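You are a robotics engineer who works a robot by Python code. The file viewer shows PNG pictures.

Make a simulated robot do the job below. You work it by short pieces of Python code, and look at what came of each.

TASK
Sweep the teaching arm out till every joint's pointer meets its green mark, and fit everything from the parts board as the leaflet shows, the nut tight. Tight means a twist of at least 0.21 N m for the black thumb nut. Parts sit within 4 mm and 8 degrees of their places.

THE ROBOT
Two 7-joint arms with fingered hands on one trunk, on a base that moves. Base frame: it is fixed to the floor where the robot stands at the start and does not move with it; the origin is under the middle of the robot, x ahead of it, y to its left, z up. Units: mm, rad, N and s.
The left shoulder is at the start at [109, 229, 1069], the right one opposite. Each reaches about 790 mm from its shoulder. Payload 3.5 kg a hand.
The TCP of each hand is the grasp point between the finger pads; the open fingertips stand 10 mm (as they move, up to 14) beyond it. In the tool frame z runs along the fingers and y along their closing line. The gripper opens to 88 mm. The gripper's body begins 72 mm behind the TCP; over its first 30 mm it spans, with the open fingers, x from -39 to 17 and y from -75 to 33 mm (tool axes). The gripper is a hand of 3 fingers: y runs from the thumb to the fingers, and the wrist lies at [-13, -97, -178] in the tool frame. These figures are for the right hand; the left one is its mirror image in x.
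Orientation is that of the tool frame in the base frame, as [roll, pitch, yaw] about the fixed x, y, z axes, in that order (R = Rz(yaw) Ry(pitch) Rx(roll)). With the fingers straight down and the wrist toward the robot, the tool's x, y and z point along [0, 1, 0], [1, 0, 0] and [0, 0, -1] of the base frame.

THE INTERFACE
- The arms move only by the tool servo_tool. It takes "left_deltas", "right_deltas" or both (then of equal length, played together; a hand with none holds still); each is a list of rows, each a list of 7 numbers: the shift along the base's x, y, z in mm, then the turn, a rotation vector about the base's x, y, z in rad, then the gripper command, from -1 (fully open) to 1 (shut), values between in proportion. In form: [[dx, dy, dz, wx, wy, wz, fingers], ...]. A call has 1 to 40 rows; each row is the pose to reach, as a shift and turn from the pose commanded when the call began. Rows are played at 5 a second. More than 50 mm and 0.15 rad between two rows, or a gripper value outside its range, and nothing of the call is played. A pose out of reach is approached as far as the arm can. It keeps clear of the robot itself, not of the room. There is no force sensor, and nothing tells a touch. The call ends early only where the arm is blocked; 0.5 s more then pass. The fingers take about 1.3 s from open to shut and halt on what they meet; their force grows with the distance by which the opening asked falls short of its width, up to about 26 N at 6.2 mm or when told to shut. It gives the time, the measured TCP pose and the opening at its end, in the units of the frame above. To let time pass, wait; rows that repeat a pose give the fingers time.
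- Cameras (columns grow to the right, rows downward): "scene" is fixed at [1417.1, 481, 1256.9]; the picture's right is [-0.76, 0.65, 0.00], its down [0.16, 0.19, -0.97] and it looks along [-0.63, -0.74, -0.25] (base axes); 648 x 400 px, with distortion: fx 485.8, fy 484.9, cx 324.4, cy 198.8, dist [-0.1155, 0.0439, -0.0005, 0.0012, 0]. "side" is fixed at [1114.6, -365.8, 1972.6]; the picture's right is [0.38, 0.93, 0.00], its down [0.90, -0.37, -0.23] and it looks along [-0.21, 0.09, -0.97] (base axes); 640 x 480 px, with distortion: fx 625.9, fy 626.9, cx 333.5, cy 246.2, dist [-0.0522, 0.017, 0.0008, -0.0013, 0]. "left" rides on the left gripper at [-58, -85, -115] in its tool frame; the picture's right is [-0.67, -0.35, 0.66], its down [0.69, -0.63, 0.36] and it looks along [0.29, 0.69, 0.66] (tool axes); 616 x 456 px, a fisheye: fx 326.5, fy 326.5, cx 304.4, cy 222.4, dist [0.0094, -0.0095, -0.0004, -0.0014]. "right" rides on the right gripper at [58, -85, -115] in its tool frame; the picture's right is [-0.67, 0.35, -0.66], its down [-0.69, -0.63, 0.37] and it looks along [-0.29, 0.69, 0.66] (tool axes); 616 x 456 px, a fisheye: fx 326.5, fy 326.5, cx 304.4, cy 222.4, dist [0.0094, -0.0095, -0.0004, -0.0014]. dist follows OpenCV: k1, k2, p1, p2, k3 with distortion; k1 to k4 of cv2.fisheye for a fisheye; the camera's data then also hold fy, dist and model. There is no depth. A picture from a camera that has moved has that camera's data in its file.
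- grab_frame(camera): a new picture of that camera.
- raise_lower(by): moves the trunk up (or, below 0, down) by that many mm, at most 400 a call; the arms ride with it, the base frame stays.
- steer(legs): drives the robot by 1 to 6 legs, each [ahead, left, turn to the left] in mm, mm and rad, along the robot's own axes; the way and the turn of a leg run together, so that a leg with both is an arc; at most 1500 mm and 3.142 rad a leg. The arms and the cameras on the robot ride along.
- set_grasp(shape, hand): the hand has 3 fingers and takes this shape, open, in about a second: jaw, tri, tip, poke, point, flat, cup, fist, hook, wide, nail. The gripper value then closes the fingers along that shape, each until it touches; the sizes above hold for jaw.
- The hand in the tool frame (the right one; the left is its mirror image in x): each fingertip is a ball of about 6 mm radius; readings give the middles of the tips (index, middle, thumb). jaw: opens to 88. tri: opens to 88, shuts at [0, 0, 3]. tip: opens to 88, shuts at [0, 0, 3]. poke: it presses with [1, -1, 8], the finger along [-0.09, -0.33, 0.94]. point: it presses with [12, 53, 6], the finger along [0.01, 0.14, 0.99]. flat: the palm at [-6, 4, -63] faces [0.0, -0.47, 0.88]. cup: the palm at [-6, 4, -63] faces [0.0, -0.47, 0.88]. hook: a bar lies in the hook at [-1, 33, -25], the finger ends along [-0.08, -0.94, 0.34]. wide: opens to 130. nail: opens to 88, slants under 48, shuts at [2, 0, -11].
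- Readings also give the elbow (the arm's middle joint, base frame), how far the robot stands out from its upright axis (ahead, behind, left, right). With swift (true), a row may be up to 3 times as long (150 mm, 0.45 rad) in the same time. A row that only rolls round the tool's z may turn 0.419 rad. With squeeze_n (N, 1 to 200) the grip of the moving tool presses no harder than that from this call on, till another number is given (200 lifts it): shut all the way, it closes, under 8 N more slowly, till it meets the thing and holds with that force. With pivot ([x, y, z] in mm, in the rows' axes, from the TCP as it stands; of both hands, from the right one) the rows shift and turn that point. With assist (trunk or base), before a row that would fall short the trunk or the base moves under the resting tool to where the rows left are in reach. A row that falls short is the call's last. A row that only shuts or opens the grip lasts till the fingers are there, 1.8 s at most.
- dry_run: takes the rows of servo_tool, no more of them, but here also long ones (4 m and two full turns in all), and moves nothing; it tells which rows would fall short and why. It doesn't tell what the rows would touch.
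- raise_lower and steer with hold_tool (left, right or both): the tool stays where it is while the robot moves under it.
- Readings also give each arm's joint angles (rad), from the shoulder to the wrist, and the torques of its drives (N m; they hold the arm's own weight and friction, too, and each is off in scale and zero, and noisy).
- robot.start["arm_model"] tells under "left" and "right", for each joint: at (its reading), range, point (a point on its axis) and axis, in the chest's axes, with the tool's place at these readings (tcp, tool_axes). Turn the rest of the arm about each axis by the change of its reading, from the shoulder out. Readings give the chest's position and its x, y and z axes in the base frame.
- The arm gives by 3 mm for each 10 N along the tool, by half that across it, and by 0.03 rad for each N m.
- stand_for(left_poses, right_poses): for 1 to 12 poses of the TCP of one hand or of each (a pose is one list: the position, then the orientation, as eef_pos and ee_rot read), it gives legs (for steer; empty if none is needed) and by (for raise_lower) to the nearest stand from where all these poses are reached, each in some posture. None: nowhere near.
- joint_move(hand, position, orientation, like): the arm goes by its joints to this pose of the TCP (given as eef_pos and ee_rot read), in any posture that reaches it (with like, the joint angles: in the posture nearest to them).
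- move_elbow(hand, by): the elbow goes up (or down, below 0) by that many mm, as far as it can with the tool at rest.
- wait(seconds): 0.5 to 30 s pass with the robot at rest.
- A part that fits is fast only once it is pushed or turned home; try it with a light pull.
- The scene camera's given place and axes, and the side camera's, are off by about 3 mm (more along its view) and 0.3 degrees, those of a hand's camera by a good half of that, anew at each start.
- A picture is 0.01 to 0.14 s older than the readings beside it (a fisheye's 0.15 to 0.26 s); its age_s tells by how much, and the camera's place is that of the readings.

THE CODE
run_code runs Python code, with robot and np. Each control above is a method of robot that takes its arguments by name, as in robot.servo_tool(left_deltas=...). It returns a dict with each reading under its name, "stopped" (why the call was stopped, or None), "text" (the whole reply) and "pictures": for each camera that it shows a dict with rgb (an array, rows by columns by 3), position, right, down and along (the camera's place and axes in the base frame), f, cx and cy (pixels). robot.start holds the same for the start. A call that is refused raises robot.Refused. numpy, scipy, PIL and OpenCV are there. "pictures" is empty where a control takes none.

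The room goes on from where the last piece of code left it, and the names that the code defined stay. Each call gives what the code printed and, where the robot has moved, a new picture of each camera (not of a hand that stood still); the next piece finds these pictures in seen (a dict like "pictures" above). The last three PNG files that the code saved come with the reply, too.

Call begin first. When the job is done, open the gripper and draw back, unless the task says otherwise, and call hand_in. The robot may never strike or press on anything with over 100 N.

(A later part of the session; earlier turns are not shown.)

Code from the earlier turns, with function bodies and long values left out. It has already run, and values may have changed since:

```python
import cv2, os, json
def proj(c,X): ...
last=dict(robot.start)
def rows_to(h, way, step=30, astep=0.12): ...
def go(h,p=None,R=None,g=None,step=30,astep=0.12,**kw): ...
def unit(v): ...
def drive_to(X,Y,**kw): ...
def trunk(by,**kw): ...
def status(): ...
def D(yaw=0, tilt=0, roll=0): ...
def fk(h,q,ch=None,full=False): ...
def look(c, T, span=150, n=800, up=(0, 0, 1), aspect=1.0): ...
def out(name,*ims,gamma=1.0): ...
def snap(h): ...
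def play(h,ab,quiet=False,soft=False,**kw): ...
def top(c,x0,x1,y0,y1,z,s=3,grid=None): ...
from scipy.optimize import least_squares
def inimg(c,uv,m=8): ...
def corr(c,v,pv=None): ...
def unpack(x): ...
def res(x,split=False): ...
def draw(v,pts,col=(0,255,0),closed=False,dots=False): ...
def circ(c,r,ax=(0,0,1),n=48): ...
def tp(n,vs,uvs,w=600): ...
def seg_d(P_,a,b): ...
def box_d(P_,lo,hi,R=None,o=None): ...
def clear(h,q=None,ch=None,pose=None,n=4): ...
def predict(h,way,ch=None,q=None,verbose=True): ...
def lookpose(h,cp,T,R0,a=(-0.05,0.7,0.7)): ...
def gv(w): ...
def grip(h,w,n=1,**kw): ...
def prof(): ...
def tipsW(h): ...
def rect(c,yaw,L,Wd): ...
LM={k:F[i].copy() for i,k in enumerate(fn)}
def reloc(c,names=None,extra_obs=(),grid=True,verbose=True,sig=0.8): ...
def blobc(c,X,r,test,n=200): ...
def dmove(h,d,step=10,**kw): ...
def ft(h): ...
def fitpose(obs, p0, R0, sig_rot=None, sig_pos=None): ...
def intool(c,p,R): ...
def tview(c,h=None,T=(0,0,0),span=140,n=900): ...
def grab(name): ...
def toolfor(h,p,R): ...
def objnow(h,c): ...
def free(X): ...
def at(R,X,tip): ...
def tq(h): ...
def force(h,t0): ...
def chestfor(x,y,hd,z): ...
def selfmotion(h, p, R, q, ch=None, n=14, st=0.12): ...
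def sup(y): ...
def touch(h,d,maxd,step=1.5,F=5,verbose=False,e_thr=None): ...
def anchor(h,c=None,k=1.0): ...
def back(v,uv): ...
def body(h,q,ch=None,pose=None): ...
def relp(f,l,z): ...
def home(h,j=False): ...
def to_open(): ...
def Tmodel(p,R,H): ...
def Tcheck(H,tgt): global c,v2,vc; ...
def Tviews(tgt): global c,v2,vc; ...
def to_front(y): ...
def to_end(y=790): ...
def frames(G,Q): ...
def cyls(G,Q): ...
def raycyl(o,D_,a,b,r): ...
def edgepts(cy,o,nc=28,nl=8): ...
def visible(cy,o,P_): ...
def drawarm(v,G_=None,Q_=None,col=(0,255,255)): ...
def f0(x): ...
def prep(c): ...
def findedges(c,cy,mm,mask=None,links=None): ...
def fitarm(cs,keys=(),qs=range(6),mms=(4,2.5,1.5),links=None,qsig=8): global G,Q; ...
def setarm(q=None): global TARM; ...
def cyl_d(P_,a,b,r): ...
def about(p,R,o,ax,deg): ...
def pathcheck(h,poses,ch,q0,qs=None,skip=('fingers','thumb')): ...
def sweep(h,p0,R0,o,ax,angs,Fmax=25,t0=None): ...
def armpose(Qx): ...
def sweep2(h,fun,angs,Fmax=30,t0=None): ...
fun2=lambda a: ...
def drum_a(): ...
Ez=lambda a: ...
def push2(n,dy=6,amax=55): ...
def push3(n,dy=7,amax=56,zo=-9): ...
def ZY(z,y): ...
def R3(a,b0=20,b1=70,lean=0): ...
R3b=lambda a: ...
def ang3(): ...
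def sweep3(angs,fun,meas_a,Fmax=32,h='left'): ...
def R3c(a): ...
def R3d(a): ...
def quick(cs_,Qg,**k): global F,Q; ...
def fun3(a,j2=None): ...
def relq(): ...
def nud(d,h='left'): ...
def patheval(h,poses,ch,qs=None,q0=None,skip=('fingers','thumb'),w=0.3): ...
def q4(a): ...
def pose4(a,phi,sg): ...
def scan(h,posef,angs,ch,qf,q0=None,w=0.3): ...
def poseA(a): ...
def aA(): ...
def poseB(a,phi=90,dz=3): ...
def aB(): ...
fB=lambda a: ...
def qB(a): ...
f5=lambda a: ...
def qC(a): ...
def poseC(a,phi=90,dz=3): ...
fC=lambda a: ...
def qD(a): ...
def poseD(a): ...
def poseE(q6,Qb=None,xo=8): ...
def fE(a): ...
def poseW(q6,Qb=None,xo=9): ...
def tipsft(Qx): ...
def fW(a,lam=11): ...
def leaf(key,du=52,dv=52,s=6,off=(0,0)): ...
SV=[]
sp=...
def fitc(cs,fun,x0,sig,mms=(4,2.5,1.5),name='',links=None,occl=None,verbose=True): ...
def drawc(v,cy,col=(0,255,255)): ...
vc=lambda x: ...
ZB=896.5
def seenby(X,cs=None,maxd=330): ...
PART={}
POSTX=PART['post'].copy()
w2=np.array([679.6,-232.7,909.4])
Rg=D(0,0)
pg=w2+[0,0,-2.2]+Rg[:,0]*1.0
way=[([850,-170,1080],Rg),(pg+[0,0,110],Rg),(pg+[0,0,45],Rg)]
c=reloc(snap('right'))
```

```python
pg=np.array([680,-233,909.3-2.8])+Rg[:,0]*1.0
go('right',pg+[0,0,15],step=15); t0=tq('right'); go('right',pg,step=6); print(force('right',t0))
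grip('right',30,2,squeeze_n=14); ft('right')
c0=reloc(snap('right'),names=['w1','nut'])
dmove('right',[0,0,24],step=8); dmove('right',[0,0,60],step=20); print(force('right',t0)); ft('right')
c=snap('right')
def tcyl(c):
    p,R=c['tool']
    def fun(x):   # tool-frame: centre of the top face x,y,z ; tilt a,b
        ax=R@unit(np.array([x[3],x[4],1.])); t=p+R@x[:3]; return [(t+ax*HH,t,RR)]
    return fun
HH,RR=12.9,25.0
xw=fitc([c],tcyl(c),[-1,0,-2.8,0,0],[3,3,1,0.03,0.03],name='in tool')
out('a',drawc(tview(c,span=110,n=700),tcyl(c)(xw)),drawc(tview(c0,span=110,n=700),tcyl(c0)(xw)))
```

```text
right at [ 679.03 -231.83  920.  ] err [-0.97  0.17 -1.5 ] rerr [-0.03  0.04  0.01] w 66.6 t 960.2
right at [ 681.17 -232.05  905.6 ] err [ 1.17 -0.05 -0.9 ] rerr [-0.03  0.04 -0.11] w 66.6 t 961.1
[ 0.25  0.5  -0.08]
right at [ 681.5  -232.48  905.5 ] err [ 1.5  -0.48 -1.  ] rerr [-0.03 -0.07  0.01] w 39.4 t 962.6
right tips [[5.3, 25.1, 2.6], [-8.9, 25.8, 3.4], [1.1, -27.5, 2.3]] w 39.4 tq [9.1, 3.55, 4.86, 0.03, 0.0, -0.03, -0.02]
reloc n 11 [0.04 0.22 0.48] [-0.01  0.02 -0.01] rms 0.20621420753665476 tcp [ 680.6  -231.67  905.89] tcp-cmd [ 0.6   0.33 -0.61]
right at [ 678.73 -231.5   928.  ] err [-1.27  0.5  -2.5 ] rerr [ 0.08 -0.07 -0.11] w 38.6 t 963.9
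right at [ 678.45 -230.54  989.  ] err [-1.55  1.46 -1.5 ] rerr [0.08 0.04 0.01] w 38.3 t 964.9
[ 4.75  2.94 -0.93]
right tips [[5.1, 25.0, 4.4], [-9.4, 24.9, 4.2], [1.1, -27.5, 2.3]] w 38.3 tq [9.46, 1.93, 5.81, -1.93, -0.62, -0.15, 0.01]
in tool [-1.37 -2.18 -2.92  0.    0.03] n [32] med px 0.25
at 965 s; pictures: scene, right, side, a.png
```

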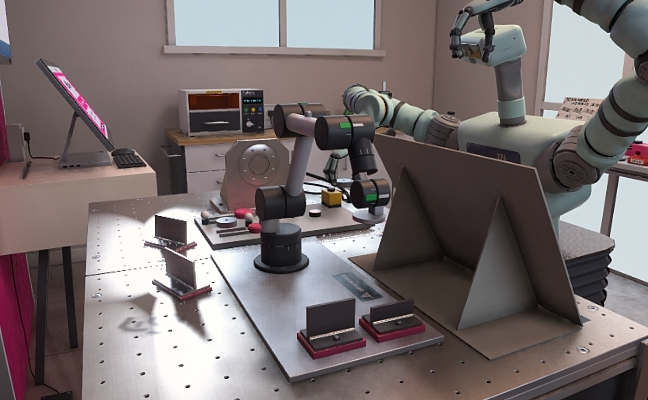

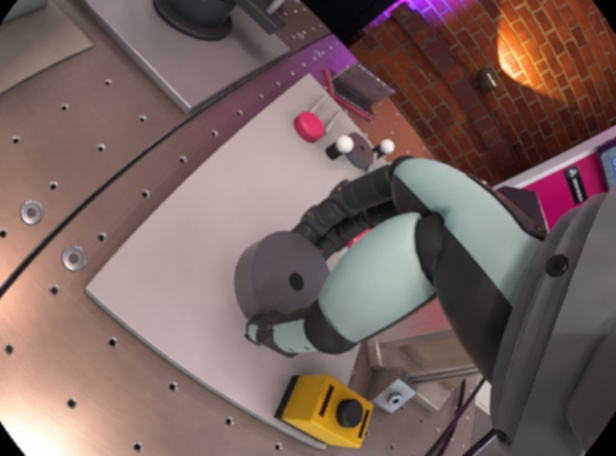

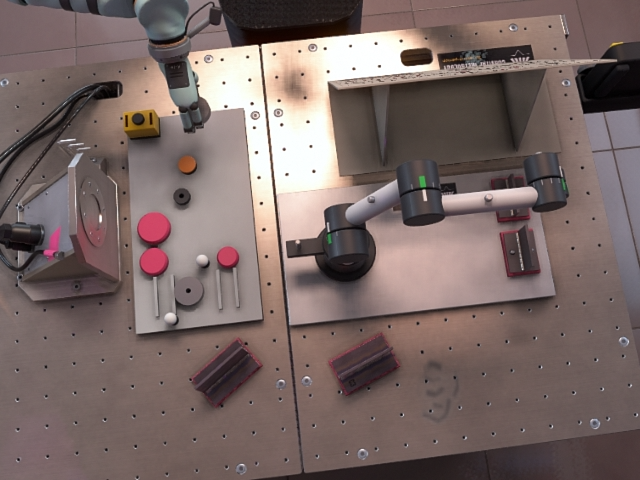

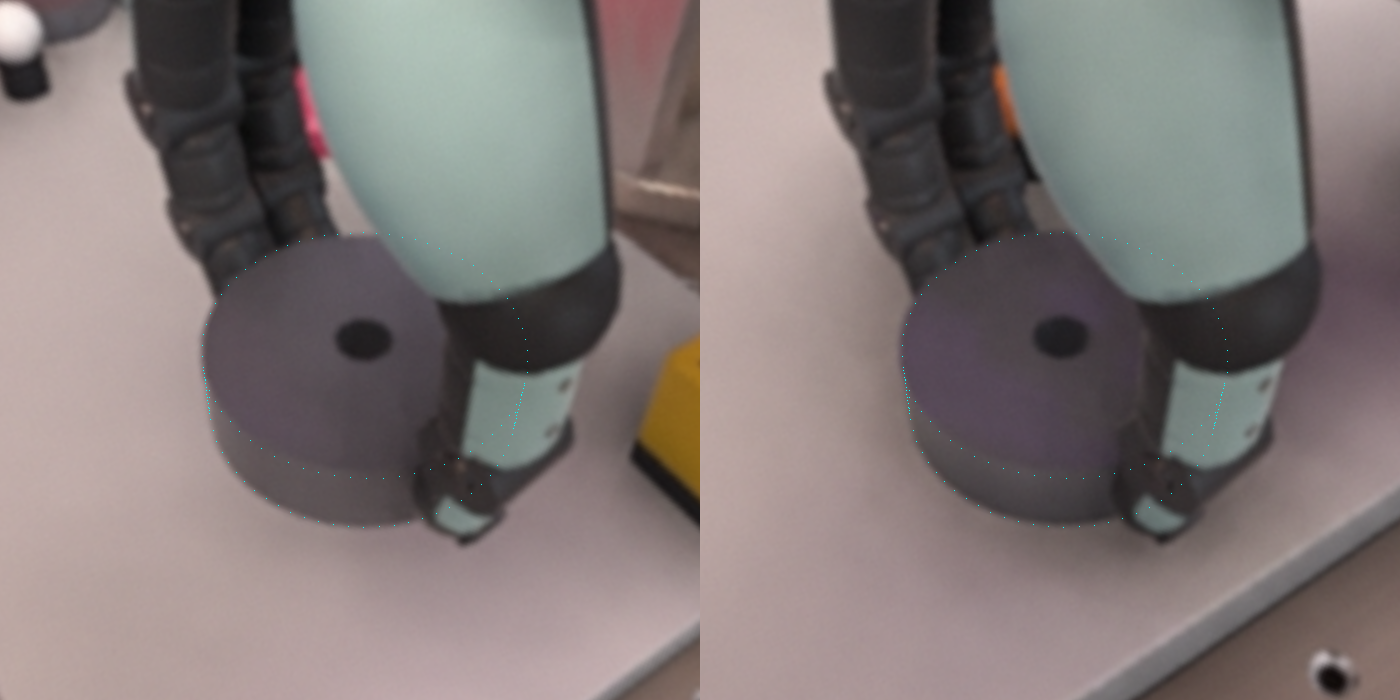

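```python
def over_post(zb,xw,R=None,HH=12.9):
    R=Rg if R is None else R
    return np.array([POSTX[0],POSTX[1],zb+HH])-R@xw[:3]
way=[([780,-200,1050],Rg),(over_post(1030,xw),Rg)]
predict('right',way+[(over_post(962,xw),Rg)])
play('right',rows_to('right',way))
def look_post():
    global xw
    c=reloc(snap('right'),names=[k for k in LM if k in LMOK])
    xw=fitc([c],tcyl(c),xw,[2,2,0.5,0.02,0.02],name='in tool',mms=(2.5,1.5))
    return c
LMOK=['w1','nut']
c=look_post(); anchor('right',c,0.8)
go('right',over_post(1008,xw),step=10)
c=look_post()
xp=fitc([c],vc,POSTX,[2,2,0.1,0.1,0.1],name='post',mms=(2.5,1.5))
cy=tcyl(c)(xw); print('weight bottom',cy[0][0],'top',cy[0][1])
cs=grab('scene'); cd=grab('side')
out('a',drawc(look(c,[930,-79,995],110,700),cy+vc(POSTX)),drawc(look(cs,[930,-79,995],150,500),cy+vc(POSTX)))
```

```text
pred right err 0.0 margin 0.23 q [ 1.9   0.52 -1.34  0.95  1.62 -1.42  1.32] elbow [ 622.16 -282.31 1130.35] [(0, 'fingers', 'tarm'), (2, 'thumb', 'tarm'), (31, 'palm', 'tarm'), (35, 'cam', 'tarm')]
right at [ 932.1   -75.88 1039.4 ] err [-0.24  2.13 -0.58] rerr [-0.06  0.15 -0.03] w 38.2 t 968.4
reloc n 3 [-0.09 -0.02  0.17] [-0.01  0.01  0.03] rms 0.13516154985981843 tcp [ 932.48  -76.05 1039.6 ] tcp-cmd [ 0.14  1.95 -0.37]
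in tool [-1.24 -2.75 -2.93  0.02  0.03] n [32] med px 0.27
right at [ 931.71  -78.9  1016.1 ] err [-1.19 -0.77 -1.87] rerr [ 0.1  -0.12  0.02] w 38.2 t 970.6
reloc n 3 [ 0.44 -0.48  0.32] [-0.02 -0.    0.03] rms 0.12979649014454778 tcp [ 932.03  -79.07 1018.11] tcp-cmd [-0.87 -0.94  0.15]
in tool [-1.3  -2.7  -3.08  0.03  0.03] n [31] med px 0.17
post [930.2  -79.37 998.86   3.88 961.6 ] n [21] med px 0.09
weight bottom [ 929.66  -80.   1008.3 ] top [ 929.32  -80.38 1021.19]
at 971 s; pictures: scene, right, side, a.png
```

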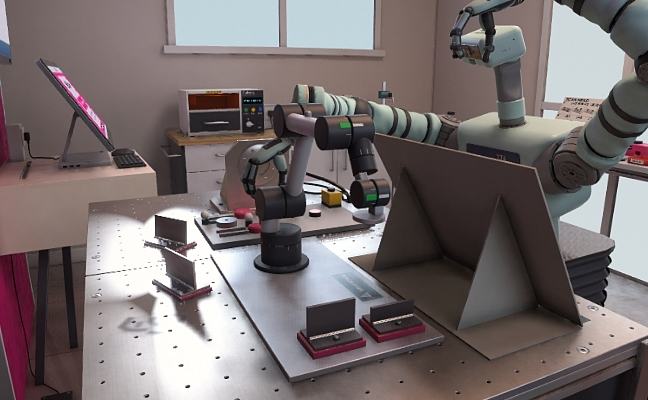

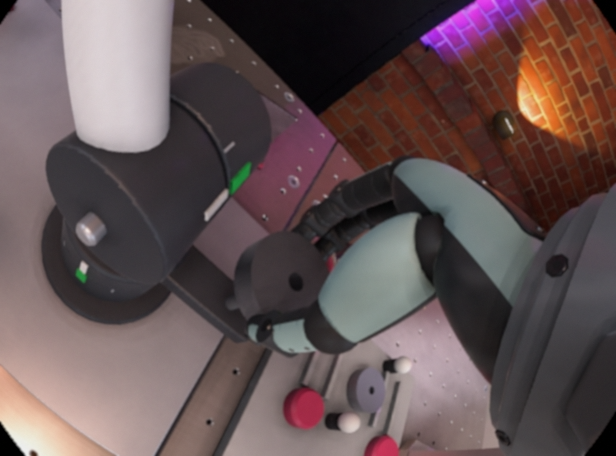

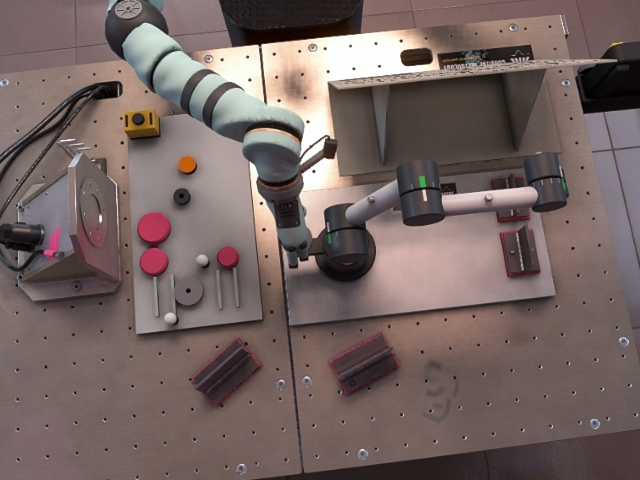

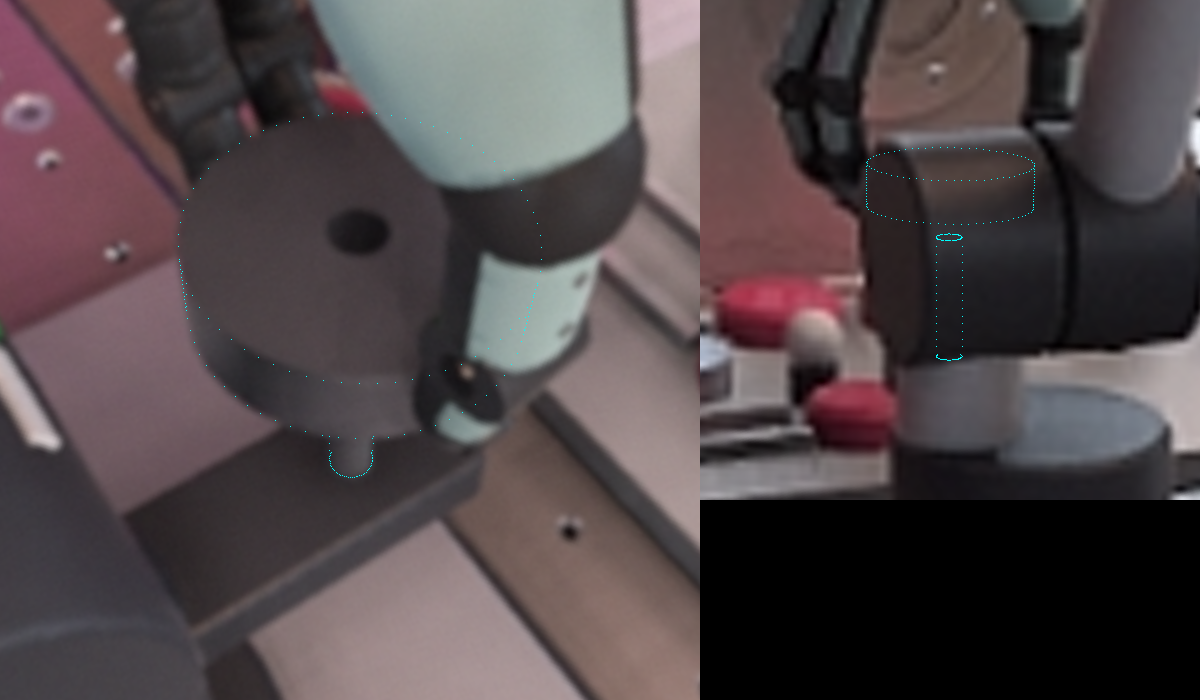

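```python
dmove('right',[0.5,0.6,-5],step=3)
t0=tq('right')
hit=touch('right',[0,0,-1],20,step=2,F=5,verbose=True)
c=look_post(); cy=tcyl(c)(xw); print('weight bottom',cy[0][0],hit)
out('a',drawc(look(c,[930,-79,985],110,700),cy+vc(POSTX)))
```

```text
right at [ 931.05  -78.77 1011.9 ] err [-2.35 -1.24 -1.07] rerr [ 0.22 -0.12  0.02] w 39.2 t 971.7
touch [(2, -0.3, 0.1), (4, 1.2, 1.7), (6, 0.5, -0.6), (8, 0.9, -0.3), (10, 0.9, -1.4), (12, 0.0, 0.2), (14, 3.2, -0.2), (16, -0.4, -1.1), (18, 0.2, 0.3), (20, -0.0, -0.6)] at [933.69 -77.81 991.3 ]
reloc n 3 [-0.37 -0.34  0.19] [-0.02  0.01  0.02] rms 0.15117241968824968 tcp [933.21 -78.64 992.03] tcp-cmd [-0.19 -1.11 -0.94]
in tool [-1.44 -3.1  -3.29  0.03  0.03] n [32] med px 0.23
weight bottom [930.45 -79.68 982.43] False
at 978 s; pictures: scene, right, side, a.png
```

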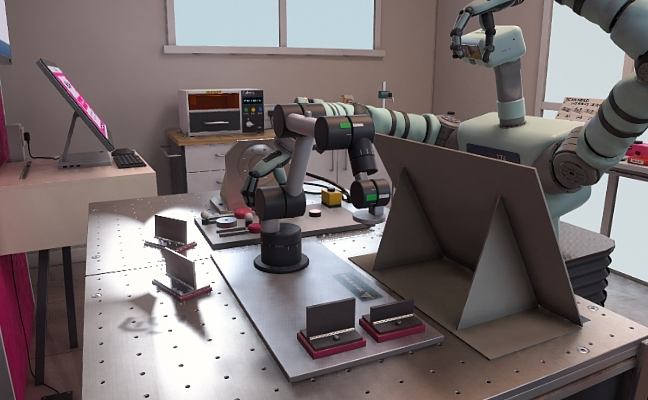

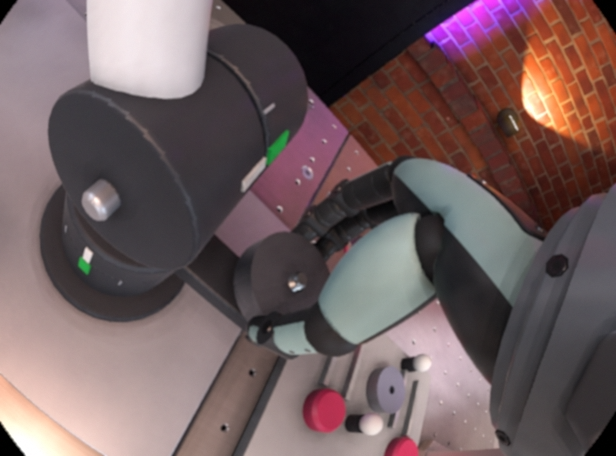

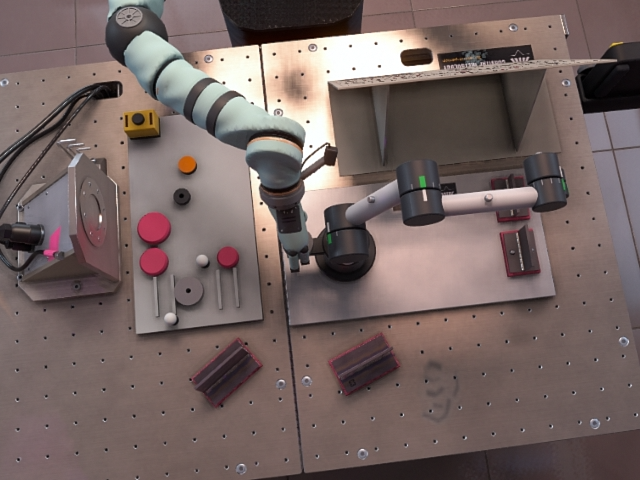

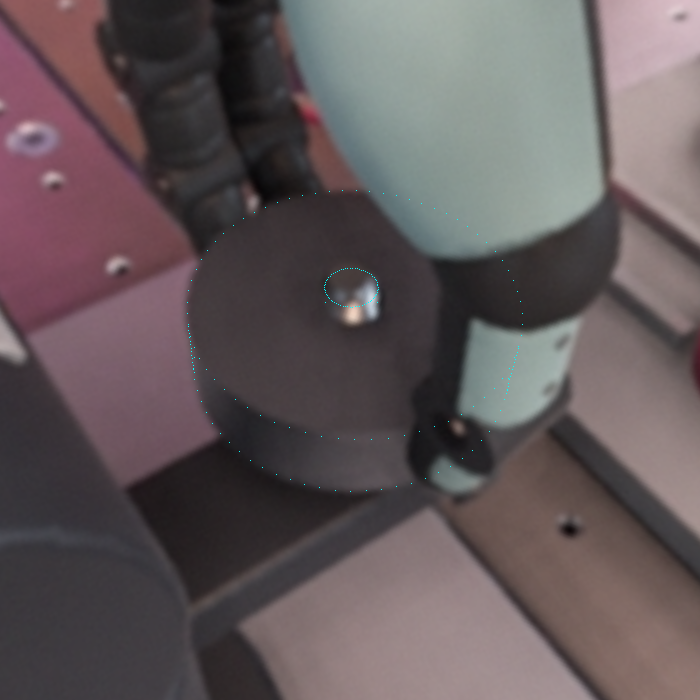

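```python
dmove('right',[0,0,-15],step=5)
hit=touch('right',[0,0,-1],12,step=1.5,F=5,verbose=True)
c=look_post(); cy=tcyl(c)(xw); print('weight bottom',cy[0][0],hit)
dmove('right',[0,0,1]); grip('right',66,2)
dmove('right',[0,0,30],step=10); dmove('right',[0,0,40],step=20)
c=reloc(snap('right'),names=LMOK); SV.append(c)
x1=fitc([c],vc,[930.2,-79.4,974.5,25,961.6],[2,2,2,0.1,0.1],name='placed',mms=(2.5,1.5))
out('a',drawc(look(c,[930,-79,975],110,700),vc(x1)+vc(POSTX)))
```

```text
right at [932.91 -77.62 977.8 ] err [-0.49 -0.09 -0.17] rerr [ 0.1  -0.12  0.02] w 39.2 t 979.1
touch [(1.5, -1.0, -1.5), (3.0, -1.3, -2.8), (4.5, -0.9, -1.7), (6.0, -0.5, 0.5), (7.5, 3.4, 1.6), (9.0, 4.4, 3.0)] at [932.66 -77.48 971.8 ]
reloc n 3 [-0.5  -0.32 -0.24] [0.   0.02 0.02] rms 0.17902045759884644 tcp [932.   -78.48 971.3 ] tcp-cmd [-1.4  -0.95  2.34]
in tool [-1.08 -2.55 -3.39  0.02  0.03] n [26] med px 0.18
weight bottom [929.83 -79.25 961.8 ] True
right at [931.92 -77.8  970.4 ] err [-1.48 -0.27  0.43] rerr [ 0.1  -0.12  0.02] w 39.3 t 983.0
right at [932.3  -77.69 968.7 ] err [-1.1  -0.16 -1.27] rerr [ 0.1  -0.12  0.02] w 67.1 t 984.6
right at [932.5  -77.63 999.4 ] err [-0.9  -0.1  -0.57] rerr [ 0.22 -0.12  0.02] w 67.1 t 985.6
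right at [ 932.63  -77.39 1038.  ] err [-0.77  0.14 -1.97] rerr [ 0.1  -0.12  0.02] w 67.1 t 986.5
reloc n 5 [-0.15 -0.62  0.32] [-0.02 -0.    0.01] rms 0.15948244782162363 tcp [ 932.61  -78.44 1039.47] tcp-cmd [-0.79 -0.91 -0.49]
placed [930.14 -79.57 974.84  24.94 961.59] n [36] med px 0.09
at 987 s; pictures: scene, right, side, a.png
```

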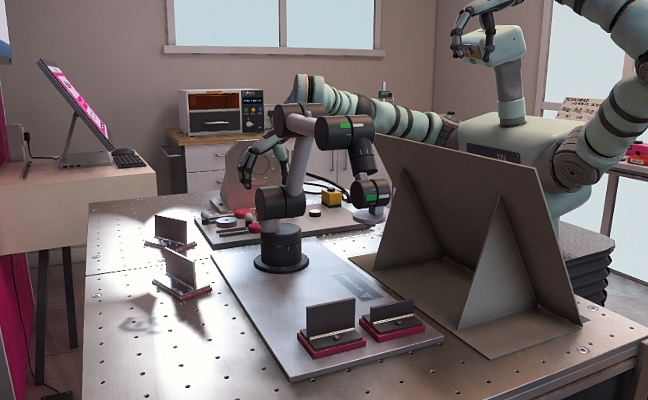

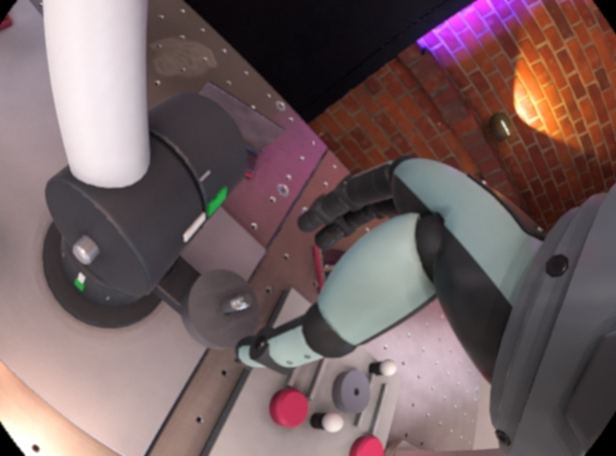

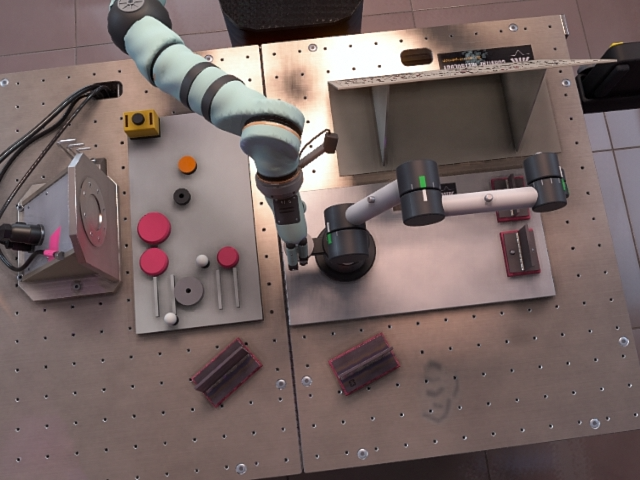

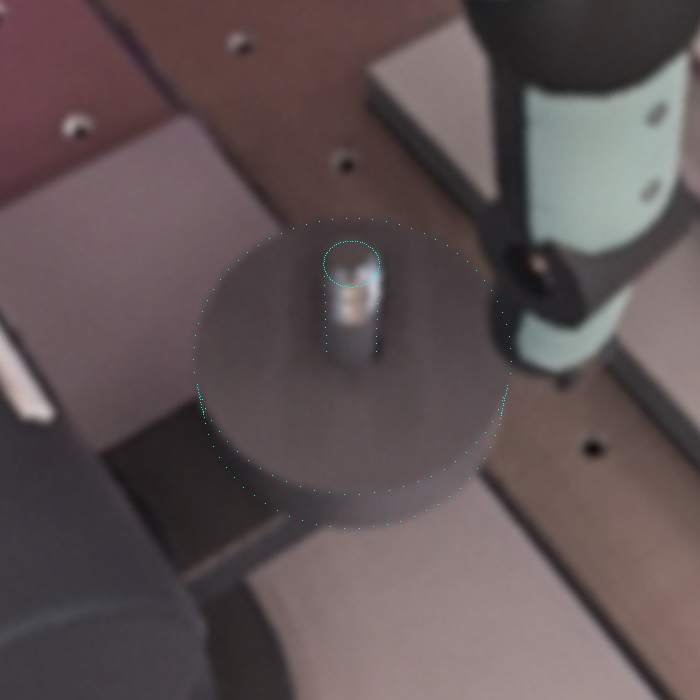

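```python
w1p=PART['w1'][:3].copy(); Rg1=D(18,0)
pg=w1p+[0,0,-2.8]+Rg1[:,0]*1.0
way=[([950,-190,1050],D(10,0)),(pg+[0,0,110],Rg1),(pg+[0,0,50],Rg1)]
predict('right',way+[(pg,Rg1)])
im=top(SV[2],880,1050,-370,-170,900,4,20)
for t_ in ([5,39,0],[-9,39,0],[0,-39,0]):
    X=pg+Rg1@np.array(t_,float); cv2.circle(im,(int((-170-X[1])*4),int((1050-X[0])*4)),28,(0,255,0),1)
out('a',im)
```

```text
pred right err 0.0 margin 0.64 q [ 1.61  0.79 -1.11  0.81  1.77 -1.14  0.34] elbow [ 605.8  -386.6  1072.91] [(0, 'fore', 'fixture'), (9, 'fingers', 'table'), (14, 'thumb', 'table'), (37, 'wrist', 'fixture')]
at 987 s; pictures: a.png
```

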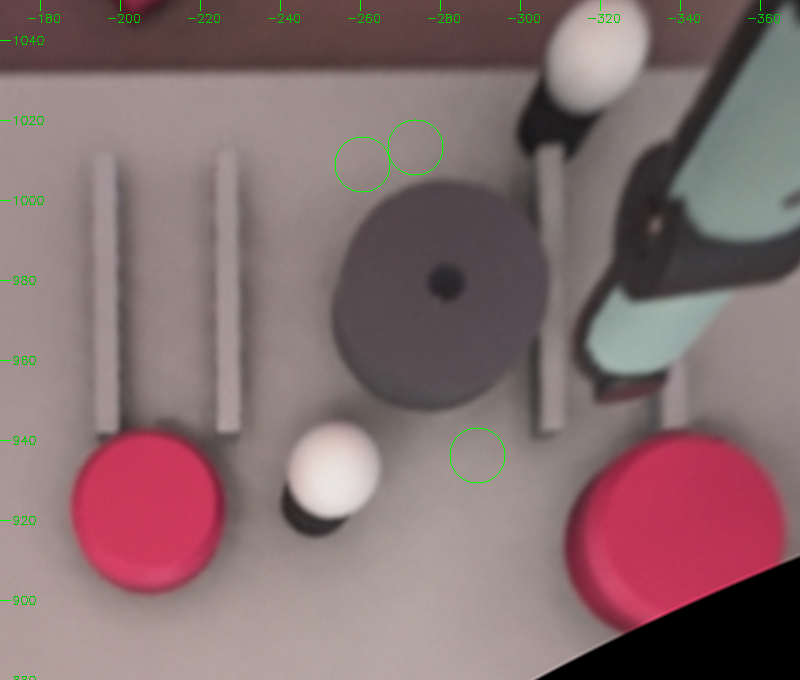

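```python
q0=last['right_joint angles']
for by,zc in ((-46,1077),(-46,1130),(10,1077),(30,1100),(60,1100)):
  for yaw in (8,18):
    Rx=D(yaw,0); pg=w1p+[0,0,-2.8]+Rx[:,0]
    ch=chestfor(223,by,0,zc)
    q=predict('right',[([950,-190,1050],D(10,0)),(pg+[0,0,110],Rx),(pg,Rx)],ch=ch,verbose=False)
    e=np.linalg.norm(fk('right',q,ch)[0]-pg)
    print(by,zc,yaw,round(e,1),q.round(2),[c_ for c_ in clear('right',q,ch,n=8) if c_[2]!='table'][:2])
```

```text
-46 1077 8 0.0 [ 1.63  0.82 -1.19  0.89  1.65 -1.13  0.64] [(6, 'fore', 'fixture'), (53, 'wrist', 'fixture')]
-46 1077 18 0.0 [ 1.6   0.8  -1.11  0.82  1.76 -1.14  0.35] [(-1, 'fore', 'fixture'), (37, 'wrist', 'fixture')]
-46 1130 8 0.0 [ 1.52  0.64 -1.21  0.62  1.66 -1.    0.44] [(25, 'fore', 'fixture'), (53, 'wrist', 'fixture')]
-46 1130 18 0.0 [ 1.52  0.6  -1.11  0.49  1.79 -1.02  0.1 ] [(21, 'fore', 'fixture'), (37, 'wrist', 'fixture')]
10 1077 8 0.0 [ 1.59  0.88 -1.15  0.83  1.72 -1.12  0.48] [(23, 'fore', 'fixture'), (53, 'wrist', 'fixture')]
10 1077 18 0.0 [ 1.57  0.85 -1.07  0.74  1.84 -1.15  0.18] [(17, 'fore', 'fixture'), (37, 'wrist', 'fixture')]
30 1100 8 0.0 [ 1.53  0.82 -1.14  0.67  1.76 -1.07  0.32] [(39, 'fore', 'fixture'), (53, 'wrist', 'fixture')]
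30 1100 18 0.0 [ 1.53  0.77 -1.05  0.53  1.89 -1.12 -0.  ] [(31, 'fore', 'fixture'), (37, 'wrist', 'fixture')]
60 1100 8 0.0 [ 1.53  0.82 -1.11  0.58  1.81 -1.07  0.2 ] [(47, 'fore', 'fixture'), (53, 'wrist', 'fixture')]
60 1100 18 0.0 [ 1.56  0.73 -1.05  0.34  1.99 -1.14 -0.18] [(31, 'fore', 'fixture'), (37, 'wrist', 'fixture')]
at 987 s; pictures: none, as the robot has not moved
```

```python
go('right',[860,-260,1100],D(5,0))
trunk(22); drive_to(222,30); c=snap('right'); anchor('right',c); status()
Rg1=D(12,0); pg=w1p+[0,0,-2.8]+Rg1[:,0]*1.0
way=[(pg+[0,0,120],Rg1),(pg+[0,0,50],Rg1)]
predict('right',way+[(pg,Rg1)])
go('right',*way[0],g=gv(64)); c=reloc(snap('right'),names=LMOK); anchor('right',c); 
go('right',*way[1]); c=reloc(snap('right'),names=LMOK); anchor('right',c,0.8); print(clear('right'))
x1=fitc([c],vc,PART['w1'],[2,2,0.1,0.1,0.1],name='w1',mms=(2.5,1.5)); SV.append(c)
out('a',drawc(look(c,w1p,140,700),vc(x1)))
```

```text
right at [ 856.2  -261.03 1099.9 ] err [-3.8  -1.03 -0.1 ] rerr [ 0.02 -0.21 -0.27] w 67.1 t 989.6
chest [ 259.22  -46.08 1098.2 ] [-179.0, 276.0]
base [219.92  32.46  -0.04]
left [ 632.53  246.31 1314.7 ] w 52.6 jaw elbow [ 412.41  468.01 1317.4 ] q [2.669, 1.429, -1.396, 1.768, 2.587, -2.169, 1.695]
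right [ 858.5  -180.74 1120.5 ] w 67.1 jaw elbow [ 550.27 -372.67 1190.3 ] q [1.826, 1.096, -1.04, 1.414, 1.885, -1.717, 1.173]
base [219.92  32.46  -0.04] chest [ 255.8    32.79 1097.8 ] [-178.0, 276.0]
pred right err 0.0 margin 0.42 q [ 1.5   0.77 -0.94  0.6   1.7  -1.14  0.19] elbow [ 593.85 -312.72 1079.25] [(9, 'fingers', 'table'), (14, 'thumb', 'table'), (39, 'fore', 'fixture'), (46, 'wrist', 'fixture')]
right at [ 973.45 -279.54 1027.6 ] err [ 0.06 -2.16  1.03] rerr [-0.15 -0.13  0.18] w 64.9 t 995.1
reloc n 12 [ 0.54  0.3  -0.48] [ 0.07  0.   -0.06] rms 0.255192105803384 tcp [ 973.56 -278.64 1027.5 ] tcp-cmd [ 0.17 -1.26  0.93]
right at [ 971.72 -274.21  956.5 ] err [-1.66  3.17 -0.07] rerr [-0.15 -0.13  0.18] w 64.9 t 996.7
reloc n 7 [ 0.26 -0.04 -0.52] [ 0.04  0.02 -0.08] rms 0.29485528062679117 tcp [ 972.79 -274.9   956.65] tcp-cmd [-0.6   2.48  0.08]
[(45, 'fore', 'fixture'), (57, 'wrist', 'fixture'), (62, 'fingers', 'table'), (67, 'thumb', 'table')]
w1 [ 973.56 -278.01  909.41   24.68  896.4 ] n [46] med px 0.26
at 997 s; pictures: scene, right, left, side, a.png
```

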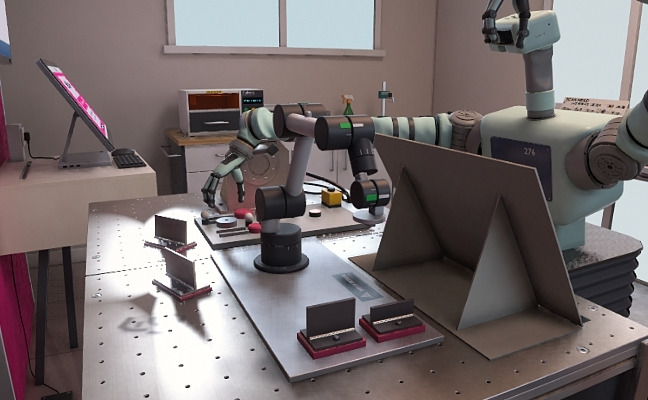

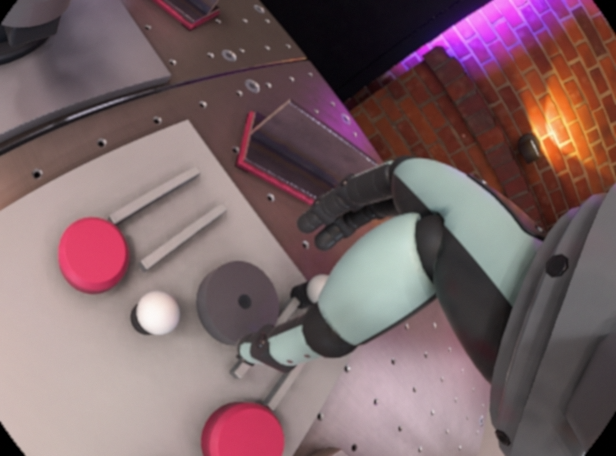

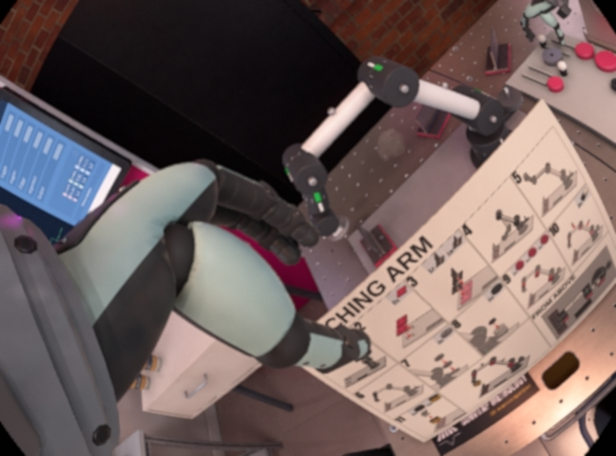

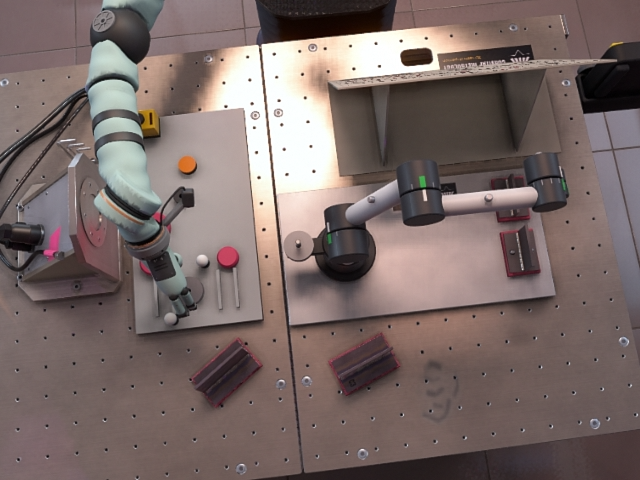

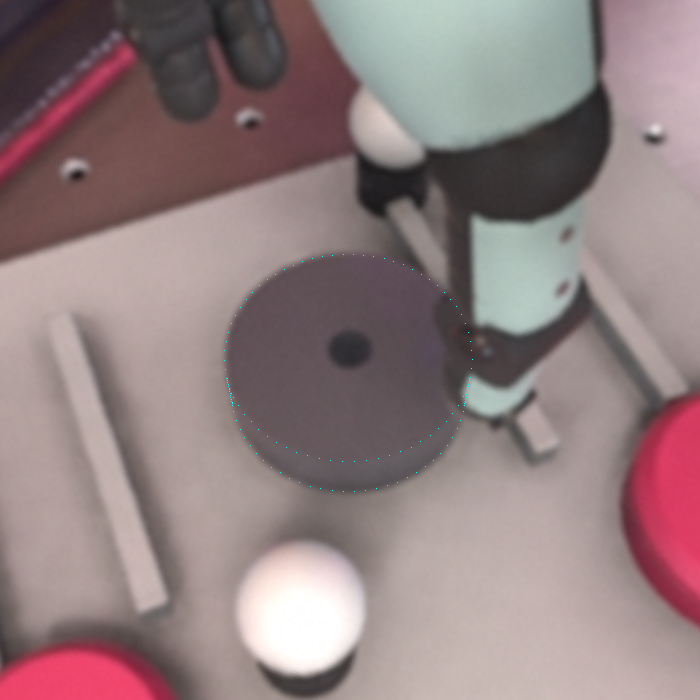

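```python
go('right',pg+[0,0,18],step=15); c=reloc(snap('right'),names=LMOK); anchor('right',c,0.7)
t0=tq('right'); go('right',pg+[0,0,0.4],step=6); print(force('right',t0),clear('right'))
grip('right',30,2,squeeze_n=12); ft('right')
LMOK=['nut']
c0=reloc(snap('right'),names=LMOK); print('top in tool z',c0['tool'][0][2]-909.4)
dmove('right',[0,0,24],step=8); dmove('right',[0,0,70],step=20); ft('right')
c=snap('right')
xw=fitc([c],tcyl(c),[-1,-1,c0['tool'][0][2]-909.4+0.3,0,0],[3,3,0.5,0.03,0.03],name='in tool')
out('a',drawc(tview(c,span=110,n=700),tcyl(c)(xw)),c)
```

```text
right at [ 972.47 -277.94  921.8 ] err [-0.91 -0.56 -2.77] rerr [-0.08 -0.1   0.14] w 64.9 t 998.3
reloc n 2 [ 1.4  -0.68 -0.01] [ 0.05  0.   -0.02] rms 0.5402638977579479 tcp [ 973.83 -277.65  922.09] tcp-cmd [ 0.45 -0.27 -2.48]
right at [ 972.62 -279.56  907.8 ] err [-0.76 -2.18  0.83] rerr [-0.05 -0.08  0.08] w 64.9 t 999.8
[ 0.12 -0.08 -0.03] [(13, 'fingers', 'table'), (18, 'thumb', 'table'), (37, 'fore', 'fixture'), (47, 'wrist', 'fixture')]
right at [ 972.47 -279.4   907.4 ] err [-0.91 -2.02  0.43] rerr [ 0.05 -0.   -0.1 ] w 39.7 t 1001.3
right tips [[5.4, 26.3, 3.1], [-10.4, 26.0, 3.3], [0.2, -26.8, 3.1]] w 39.7 tq [15.93, 5.97, 3.76, 1.61, 0.23, 0.32, -0.03]
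no landmarks
top in tool z -1.9967049750529213
right at [ 972.9  -278.34  931.1 ] err [-0.49 -0.96  0.13] rerr [ 0.11  0.01 -0.04] w 39.7 t 1002.8
right at [ 972.68 -278.3  1002.  ] err [-0.71 -0.92  1.03] rerr [ 0.11  0.01 -0.04] w 39.2 t 1003.9
right tips [[5.4, 26.3, 3.1], [-9.6, 25.0, 3.2], [0.1, -28.2, 3.4]] w 39.2 tq [17.6, 5.89, 3.78, 2.2, 0.05, 0.43, 0.01]
in tool [ 1.13 -1.05 -1.97  0.03  0.  ] n [34] med px 0.31
at 1004 s; pictures: scene, right, side, a.png
```

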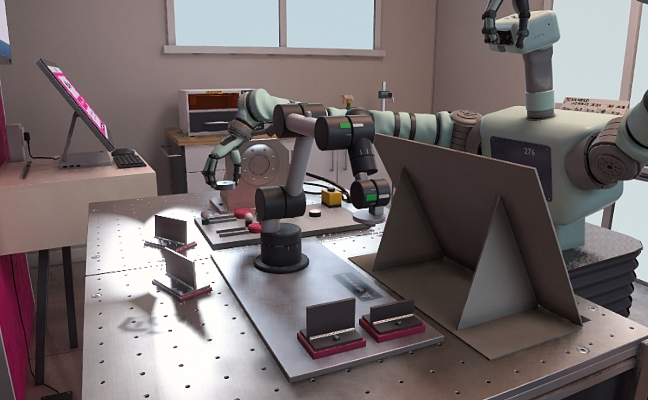

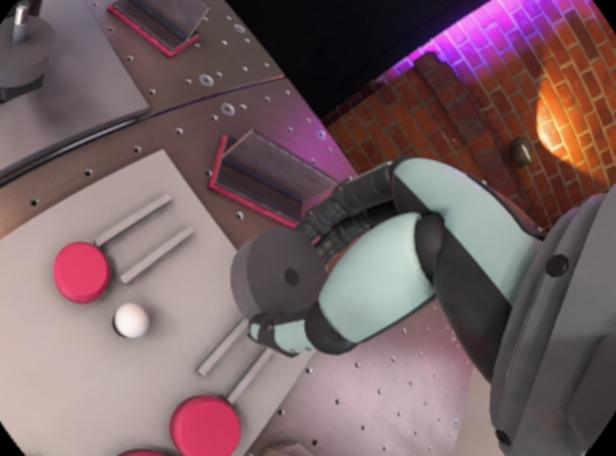

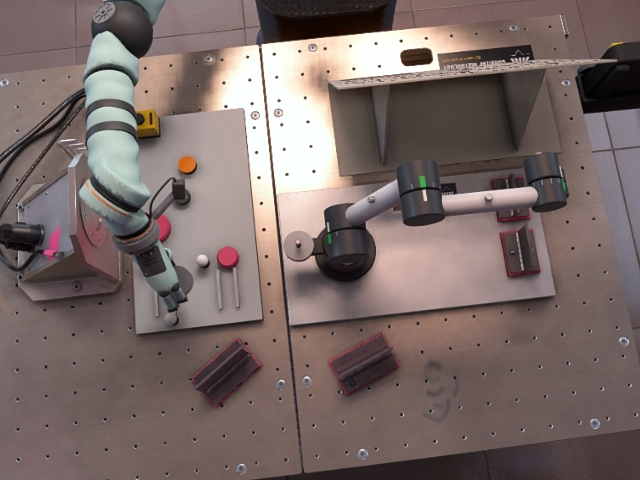

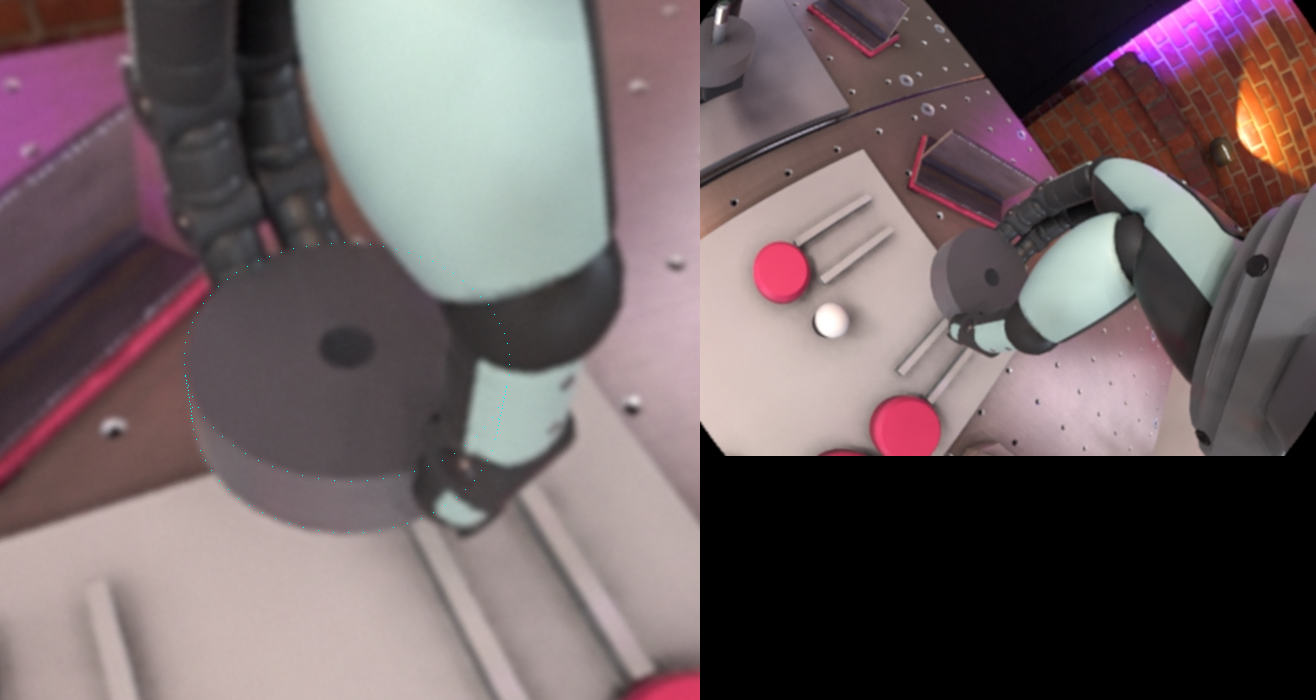

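```python
way=[([950,-190,1050],D(5,0)),(over_post(1030,xw),Rg)]
predict('right',way+[(over_post(975,xw),Rg)])
play('right',rows_to('right',way))
c=look_post(); anchor('right',c,0.8)
go('right',over_post(1010,xw),step=10)
c=look_post()
x1=fitc([c],vc,[930.15,-79.5,974.7,25,961.6],[2,2,0.1,0.1,0.1],name='first weight',mms=(2.5,1.5))
cy=tcyl(c)(xw); print('weight bottom',cy[0][0],'top',cy[0][1])
out('a',drawc(look(c,[930,-79,995],110,700),cy+vc(POSTX)+vc([930.15,-79.5,974.7,25,961.6])))
```

```text
pred right err 0.0 margin 0.65 q [ 1.69  0.66 -1.08  1.08  1.49 -1.5   1.23] elbow [ 609.41 -266.31 1118.59] [(8, 'fingers', 'tarm'), (12, 'thumb', 'tarm'), (38, 'palm', 'tarm'), (46, 'cam', 'tarm')]
right at [ 930.19  -80.48 1040.6 ] err [-1.02  0.02 -0.33] rerr [0.23 0.15 0.2 ] w 39.1 t 1007.0
reloc n 3 [ 0.61 -1.42  0.74] [-0.04 -0.02 -0.03] rms 0.16343323912463542 tcp [ 931.1   -82.92 1041.72] tcp-cmd [-0.1  -2.43  0.78]
in tool [ 1.04 -1.21 -2.09  0.01  0.01] n [29] med px 0.24
right at [ 930.51  -80.9  1020.7 ] err [-0.85 -0.49 -0.11] rerr [ 0.05 -0.03 -0.04] w 39.1 t 1008.4
reloc n 2 [-0.02 -0.07  0.09] [-0.  0. -0.] rms 0.056619831816742794 tcp [ 930.87  -80.16 1021.07] tcp-cmd [-0.49  0.25  0.26]
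in tool [ 1.01 -1.1  -2.04  0.01  0.01] n [34] med px 0.2
first weight [930.2  -79.34 974.71  24.89 961.58] n [41] med px 0.18
weight bottom [ 929.83  -78.97 1010.21] top [ 929.77  -79.16 1023.11]
at 1009 s; pictures: scene, right, side, a.png
```

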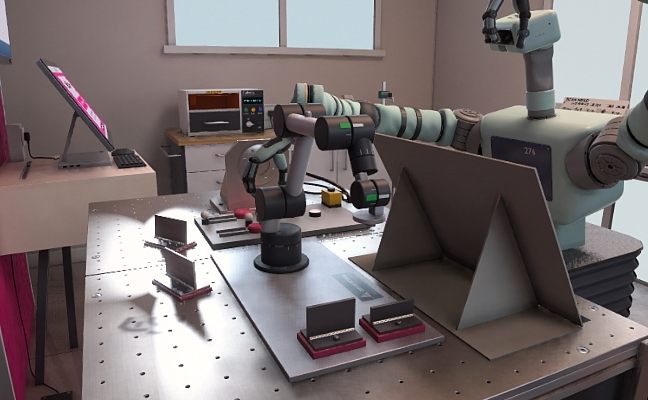

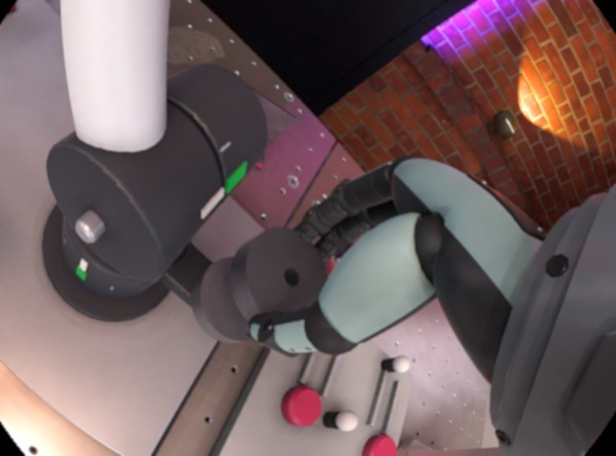

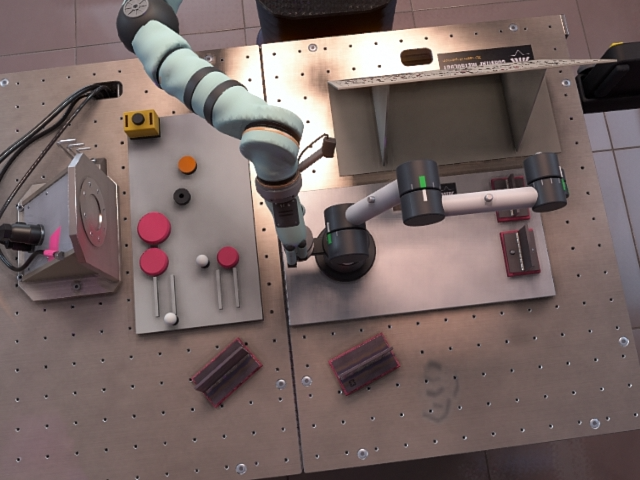

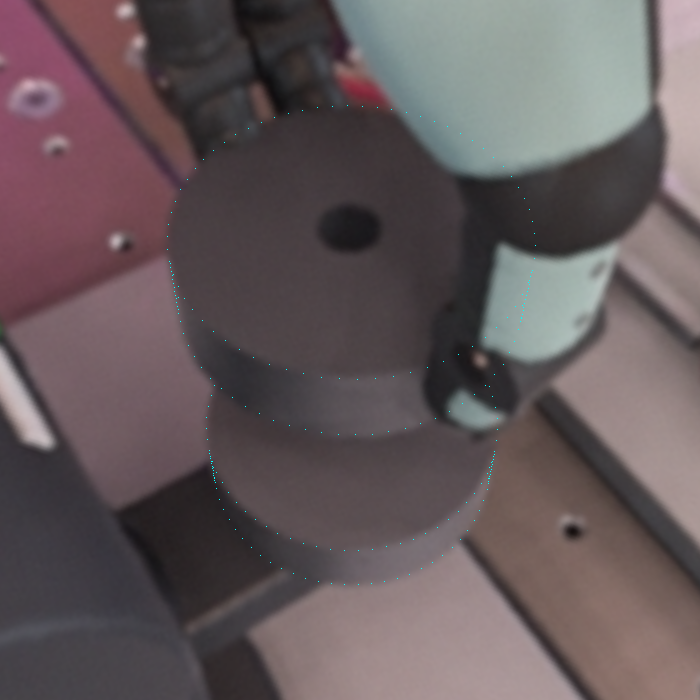

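```python
dmove('right',[0.3,-0.3,-7],step=4)
hit=touch('right',[0,0,-1],16,step=2,F=5,verbose=True)
if not hit:
    hit=touch('right',[0,0,-1],20,step=2,F=5,verbose=True)
c=look_post(); cy=tcyl(c)(xw); print('weight bottom',cy[0][0],hit)
if abs(cy[0][0][2]-974.6)<1.5:
    dmove('right',[0,0,1.5]); grip('right',66,2)
    dmove('right',[0,0,30],step=10); dmove('right',[0,0,30],step=20)
    c=reloc(snap('right'),names=LMOK); SV.append(c)
    x1=fitc([c],vc,[930.2,-79.4,987.5,25,961.6],[2,2,2,0.1,0.1],name='placed',mms=(2.5,1.5))
out('a',drawc(look(c,[930,-79,985],110,700),vc(x1)+vc(POSTX)))
```

```text
right at [ 931.06  -80.64 1012.7 ] err [-0.6   0.07 -1.11] rerr [-0.01  0.03 -0.04] w 39.1 t 1009.6
touch [(2, 0.5, 1.0), (4, 0.6, 0.2), (6, 0.5, 1.6), (8, 0.5, 0.3), (10, 0.4, 0.9), (12, 0.6, 1.7), (14, 0.6, 1.1), (16, 0.7, 0.5)] at [930.42 -80.2  997.2 ]
touch [(2, -0.1, -0.3), (4, 0.7, -1.2), (6, -0.0, -0.9), (8, -0.3, 0.9), (10, 0.4, -0.2), (12, 3.0, 0.2), (14, 4.1, 1.8)] at [931.16 -79.89 985.  ]
reloc n 2 [-0.18 -0.31  0.15] [-0.01  0.   -0.  ] rms 0.051652980637619465 tcp [931.62 -80.25 986.11] tcp-cmd [-0.04  0.46  2.3 ]
in tool [ 0.47  0.96  0.15 -0.01  0.02] n [30] med px 0.22
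weight bottom [932.81 -79.86 973.07] True
at 1018 s; pictures: scene, right, side, a.png
```

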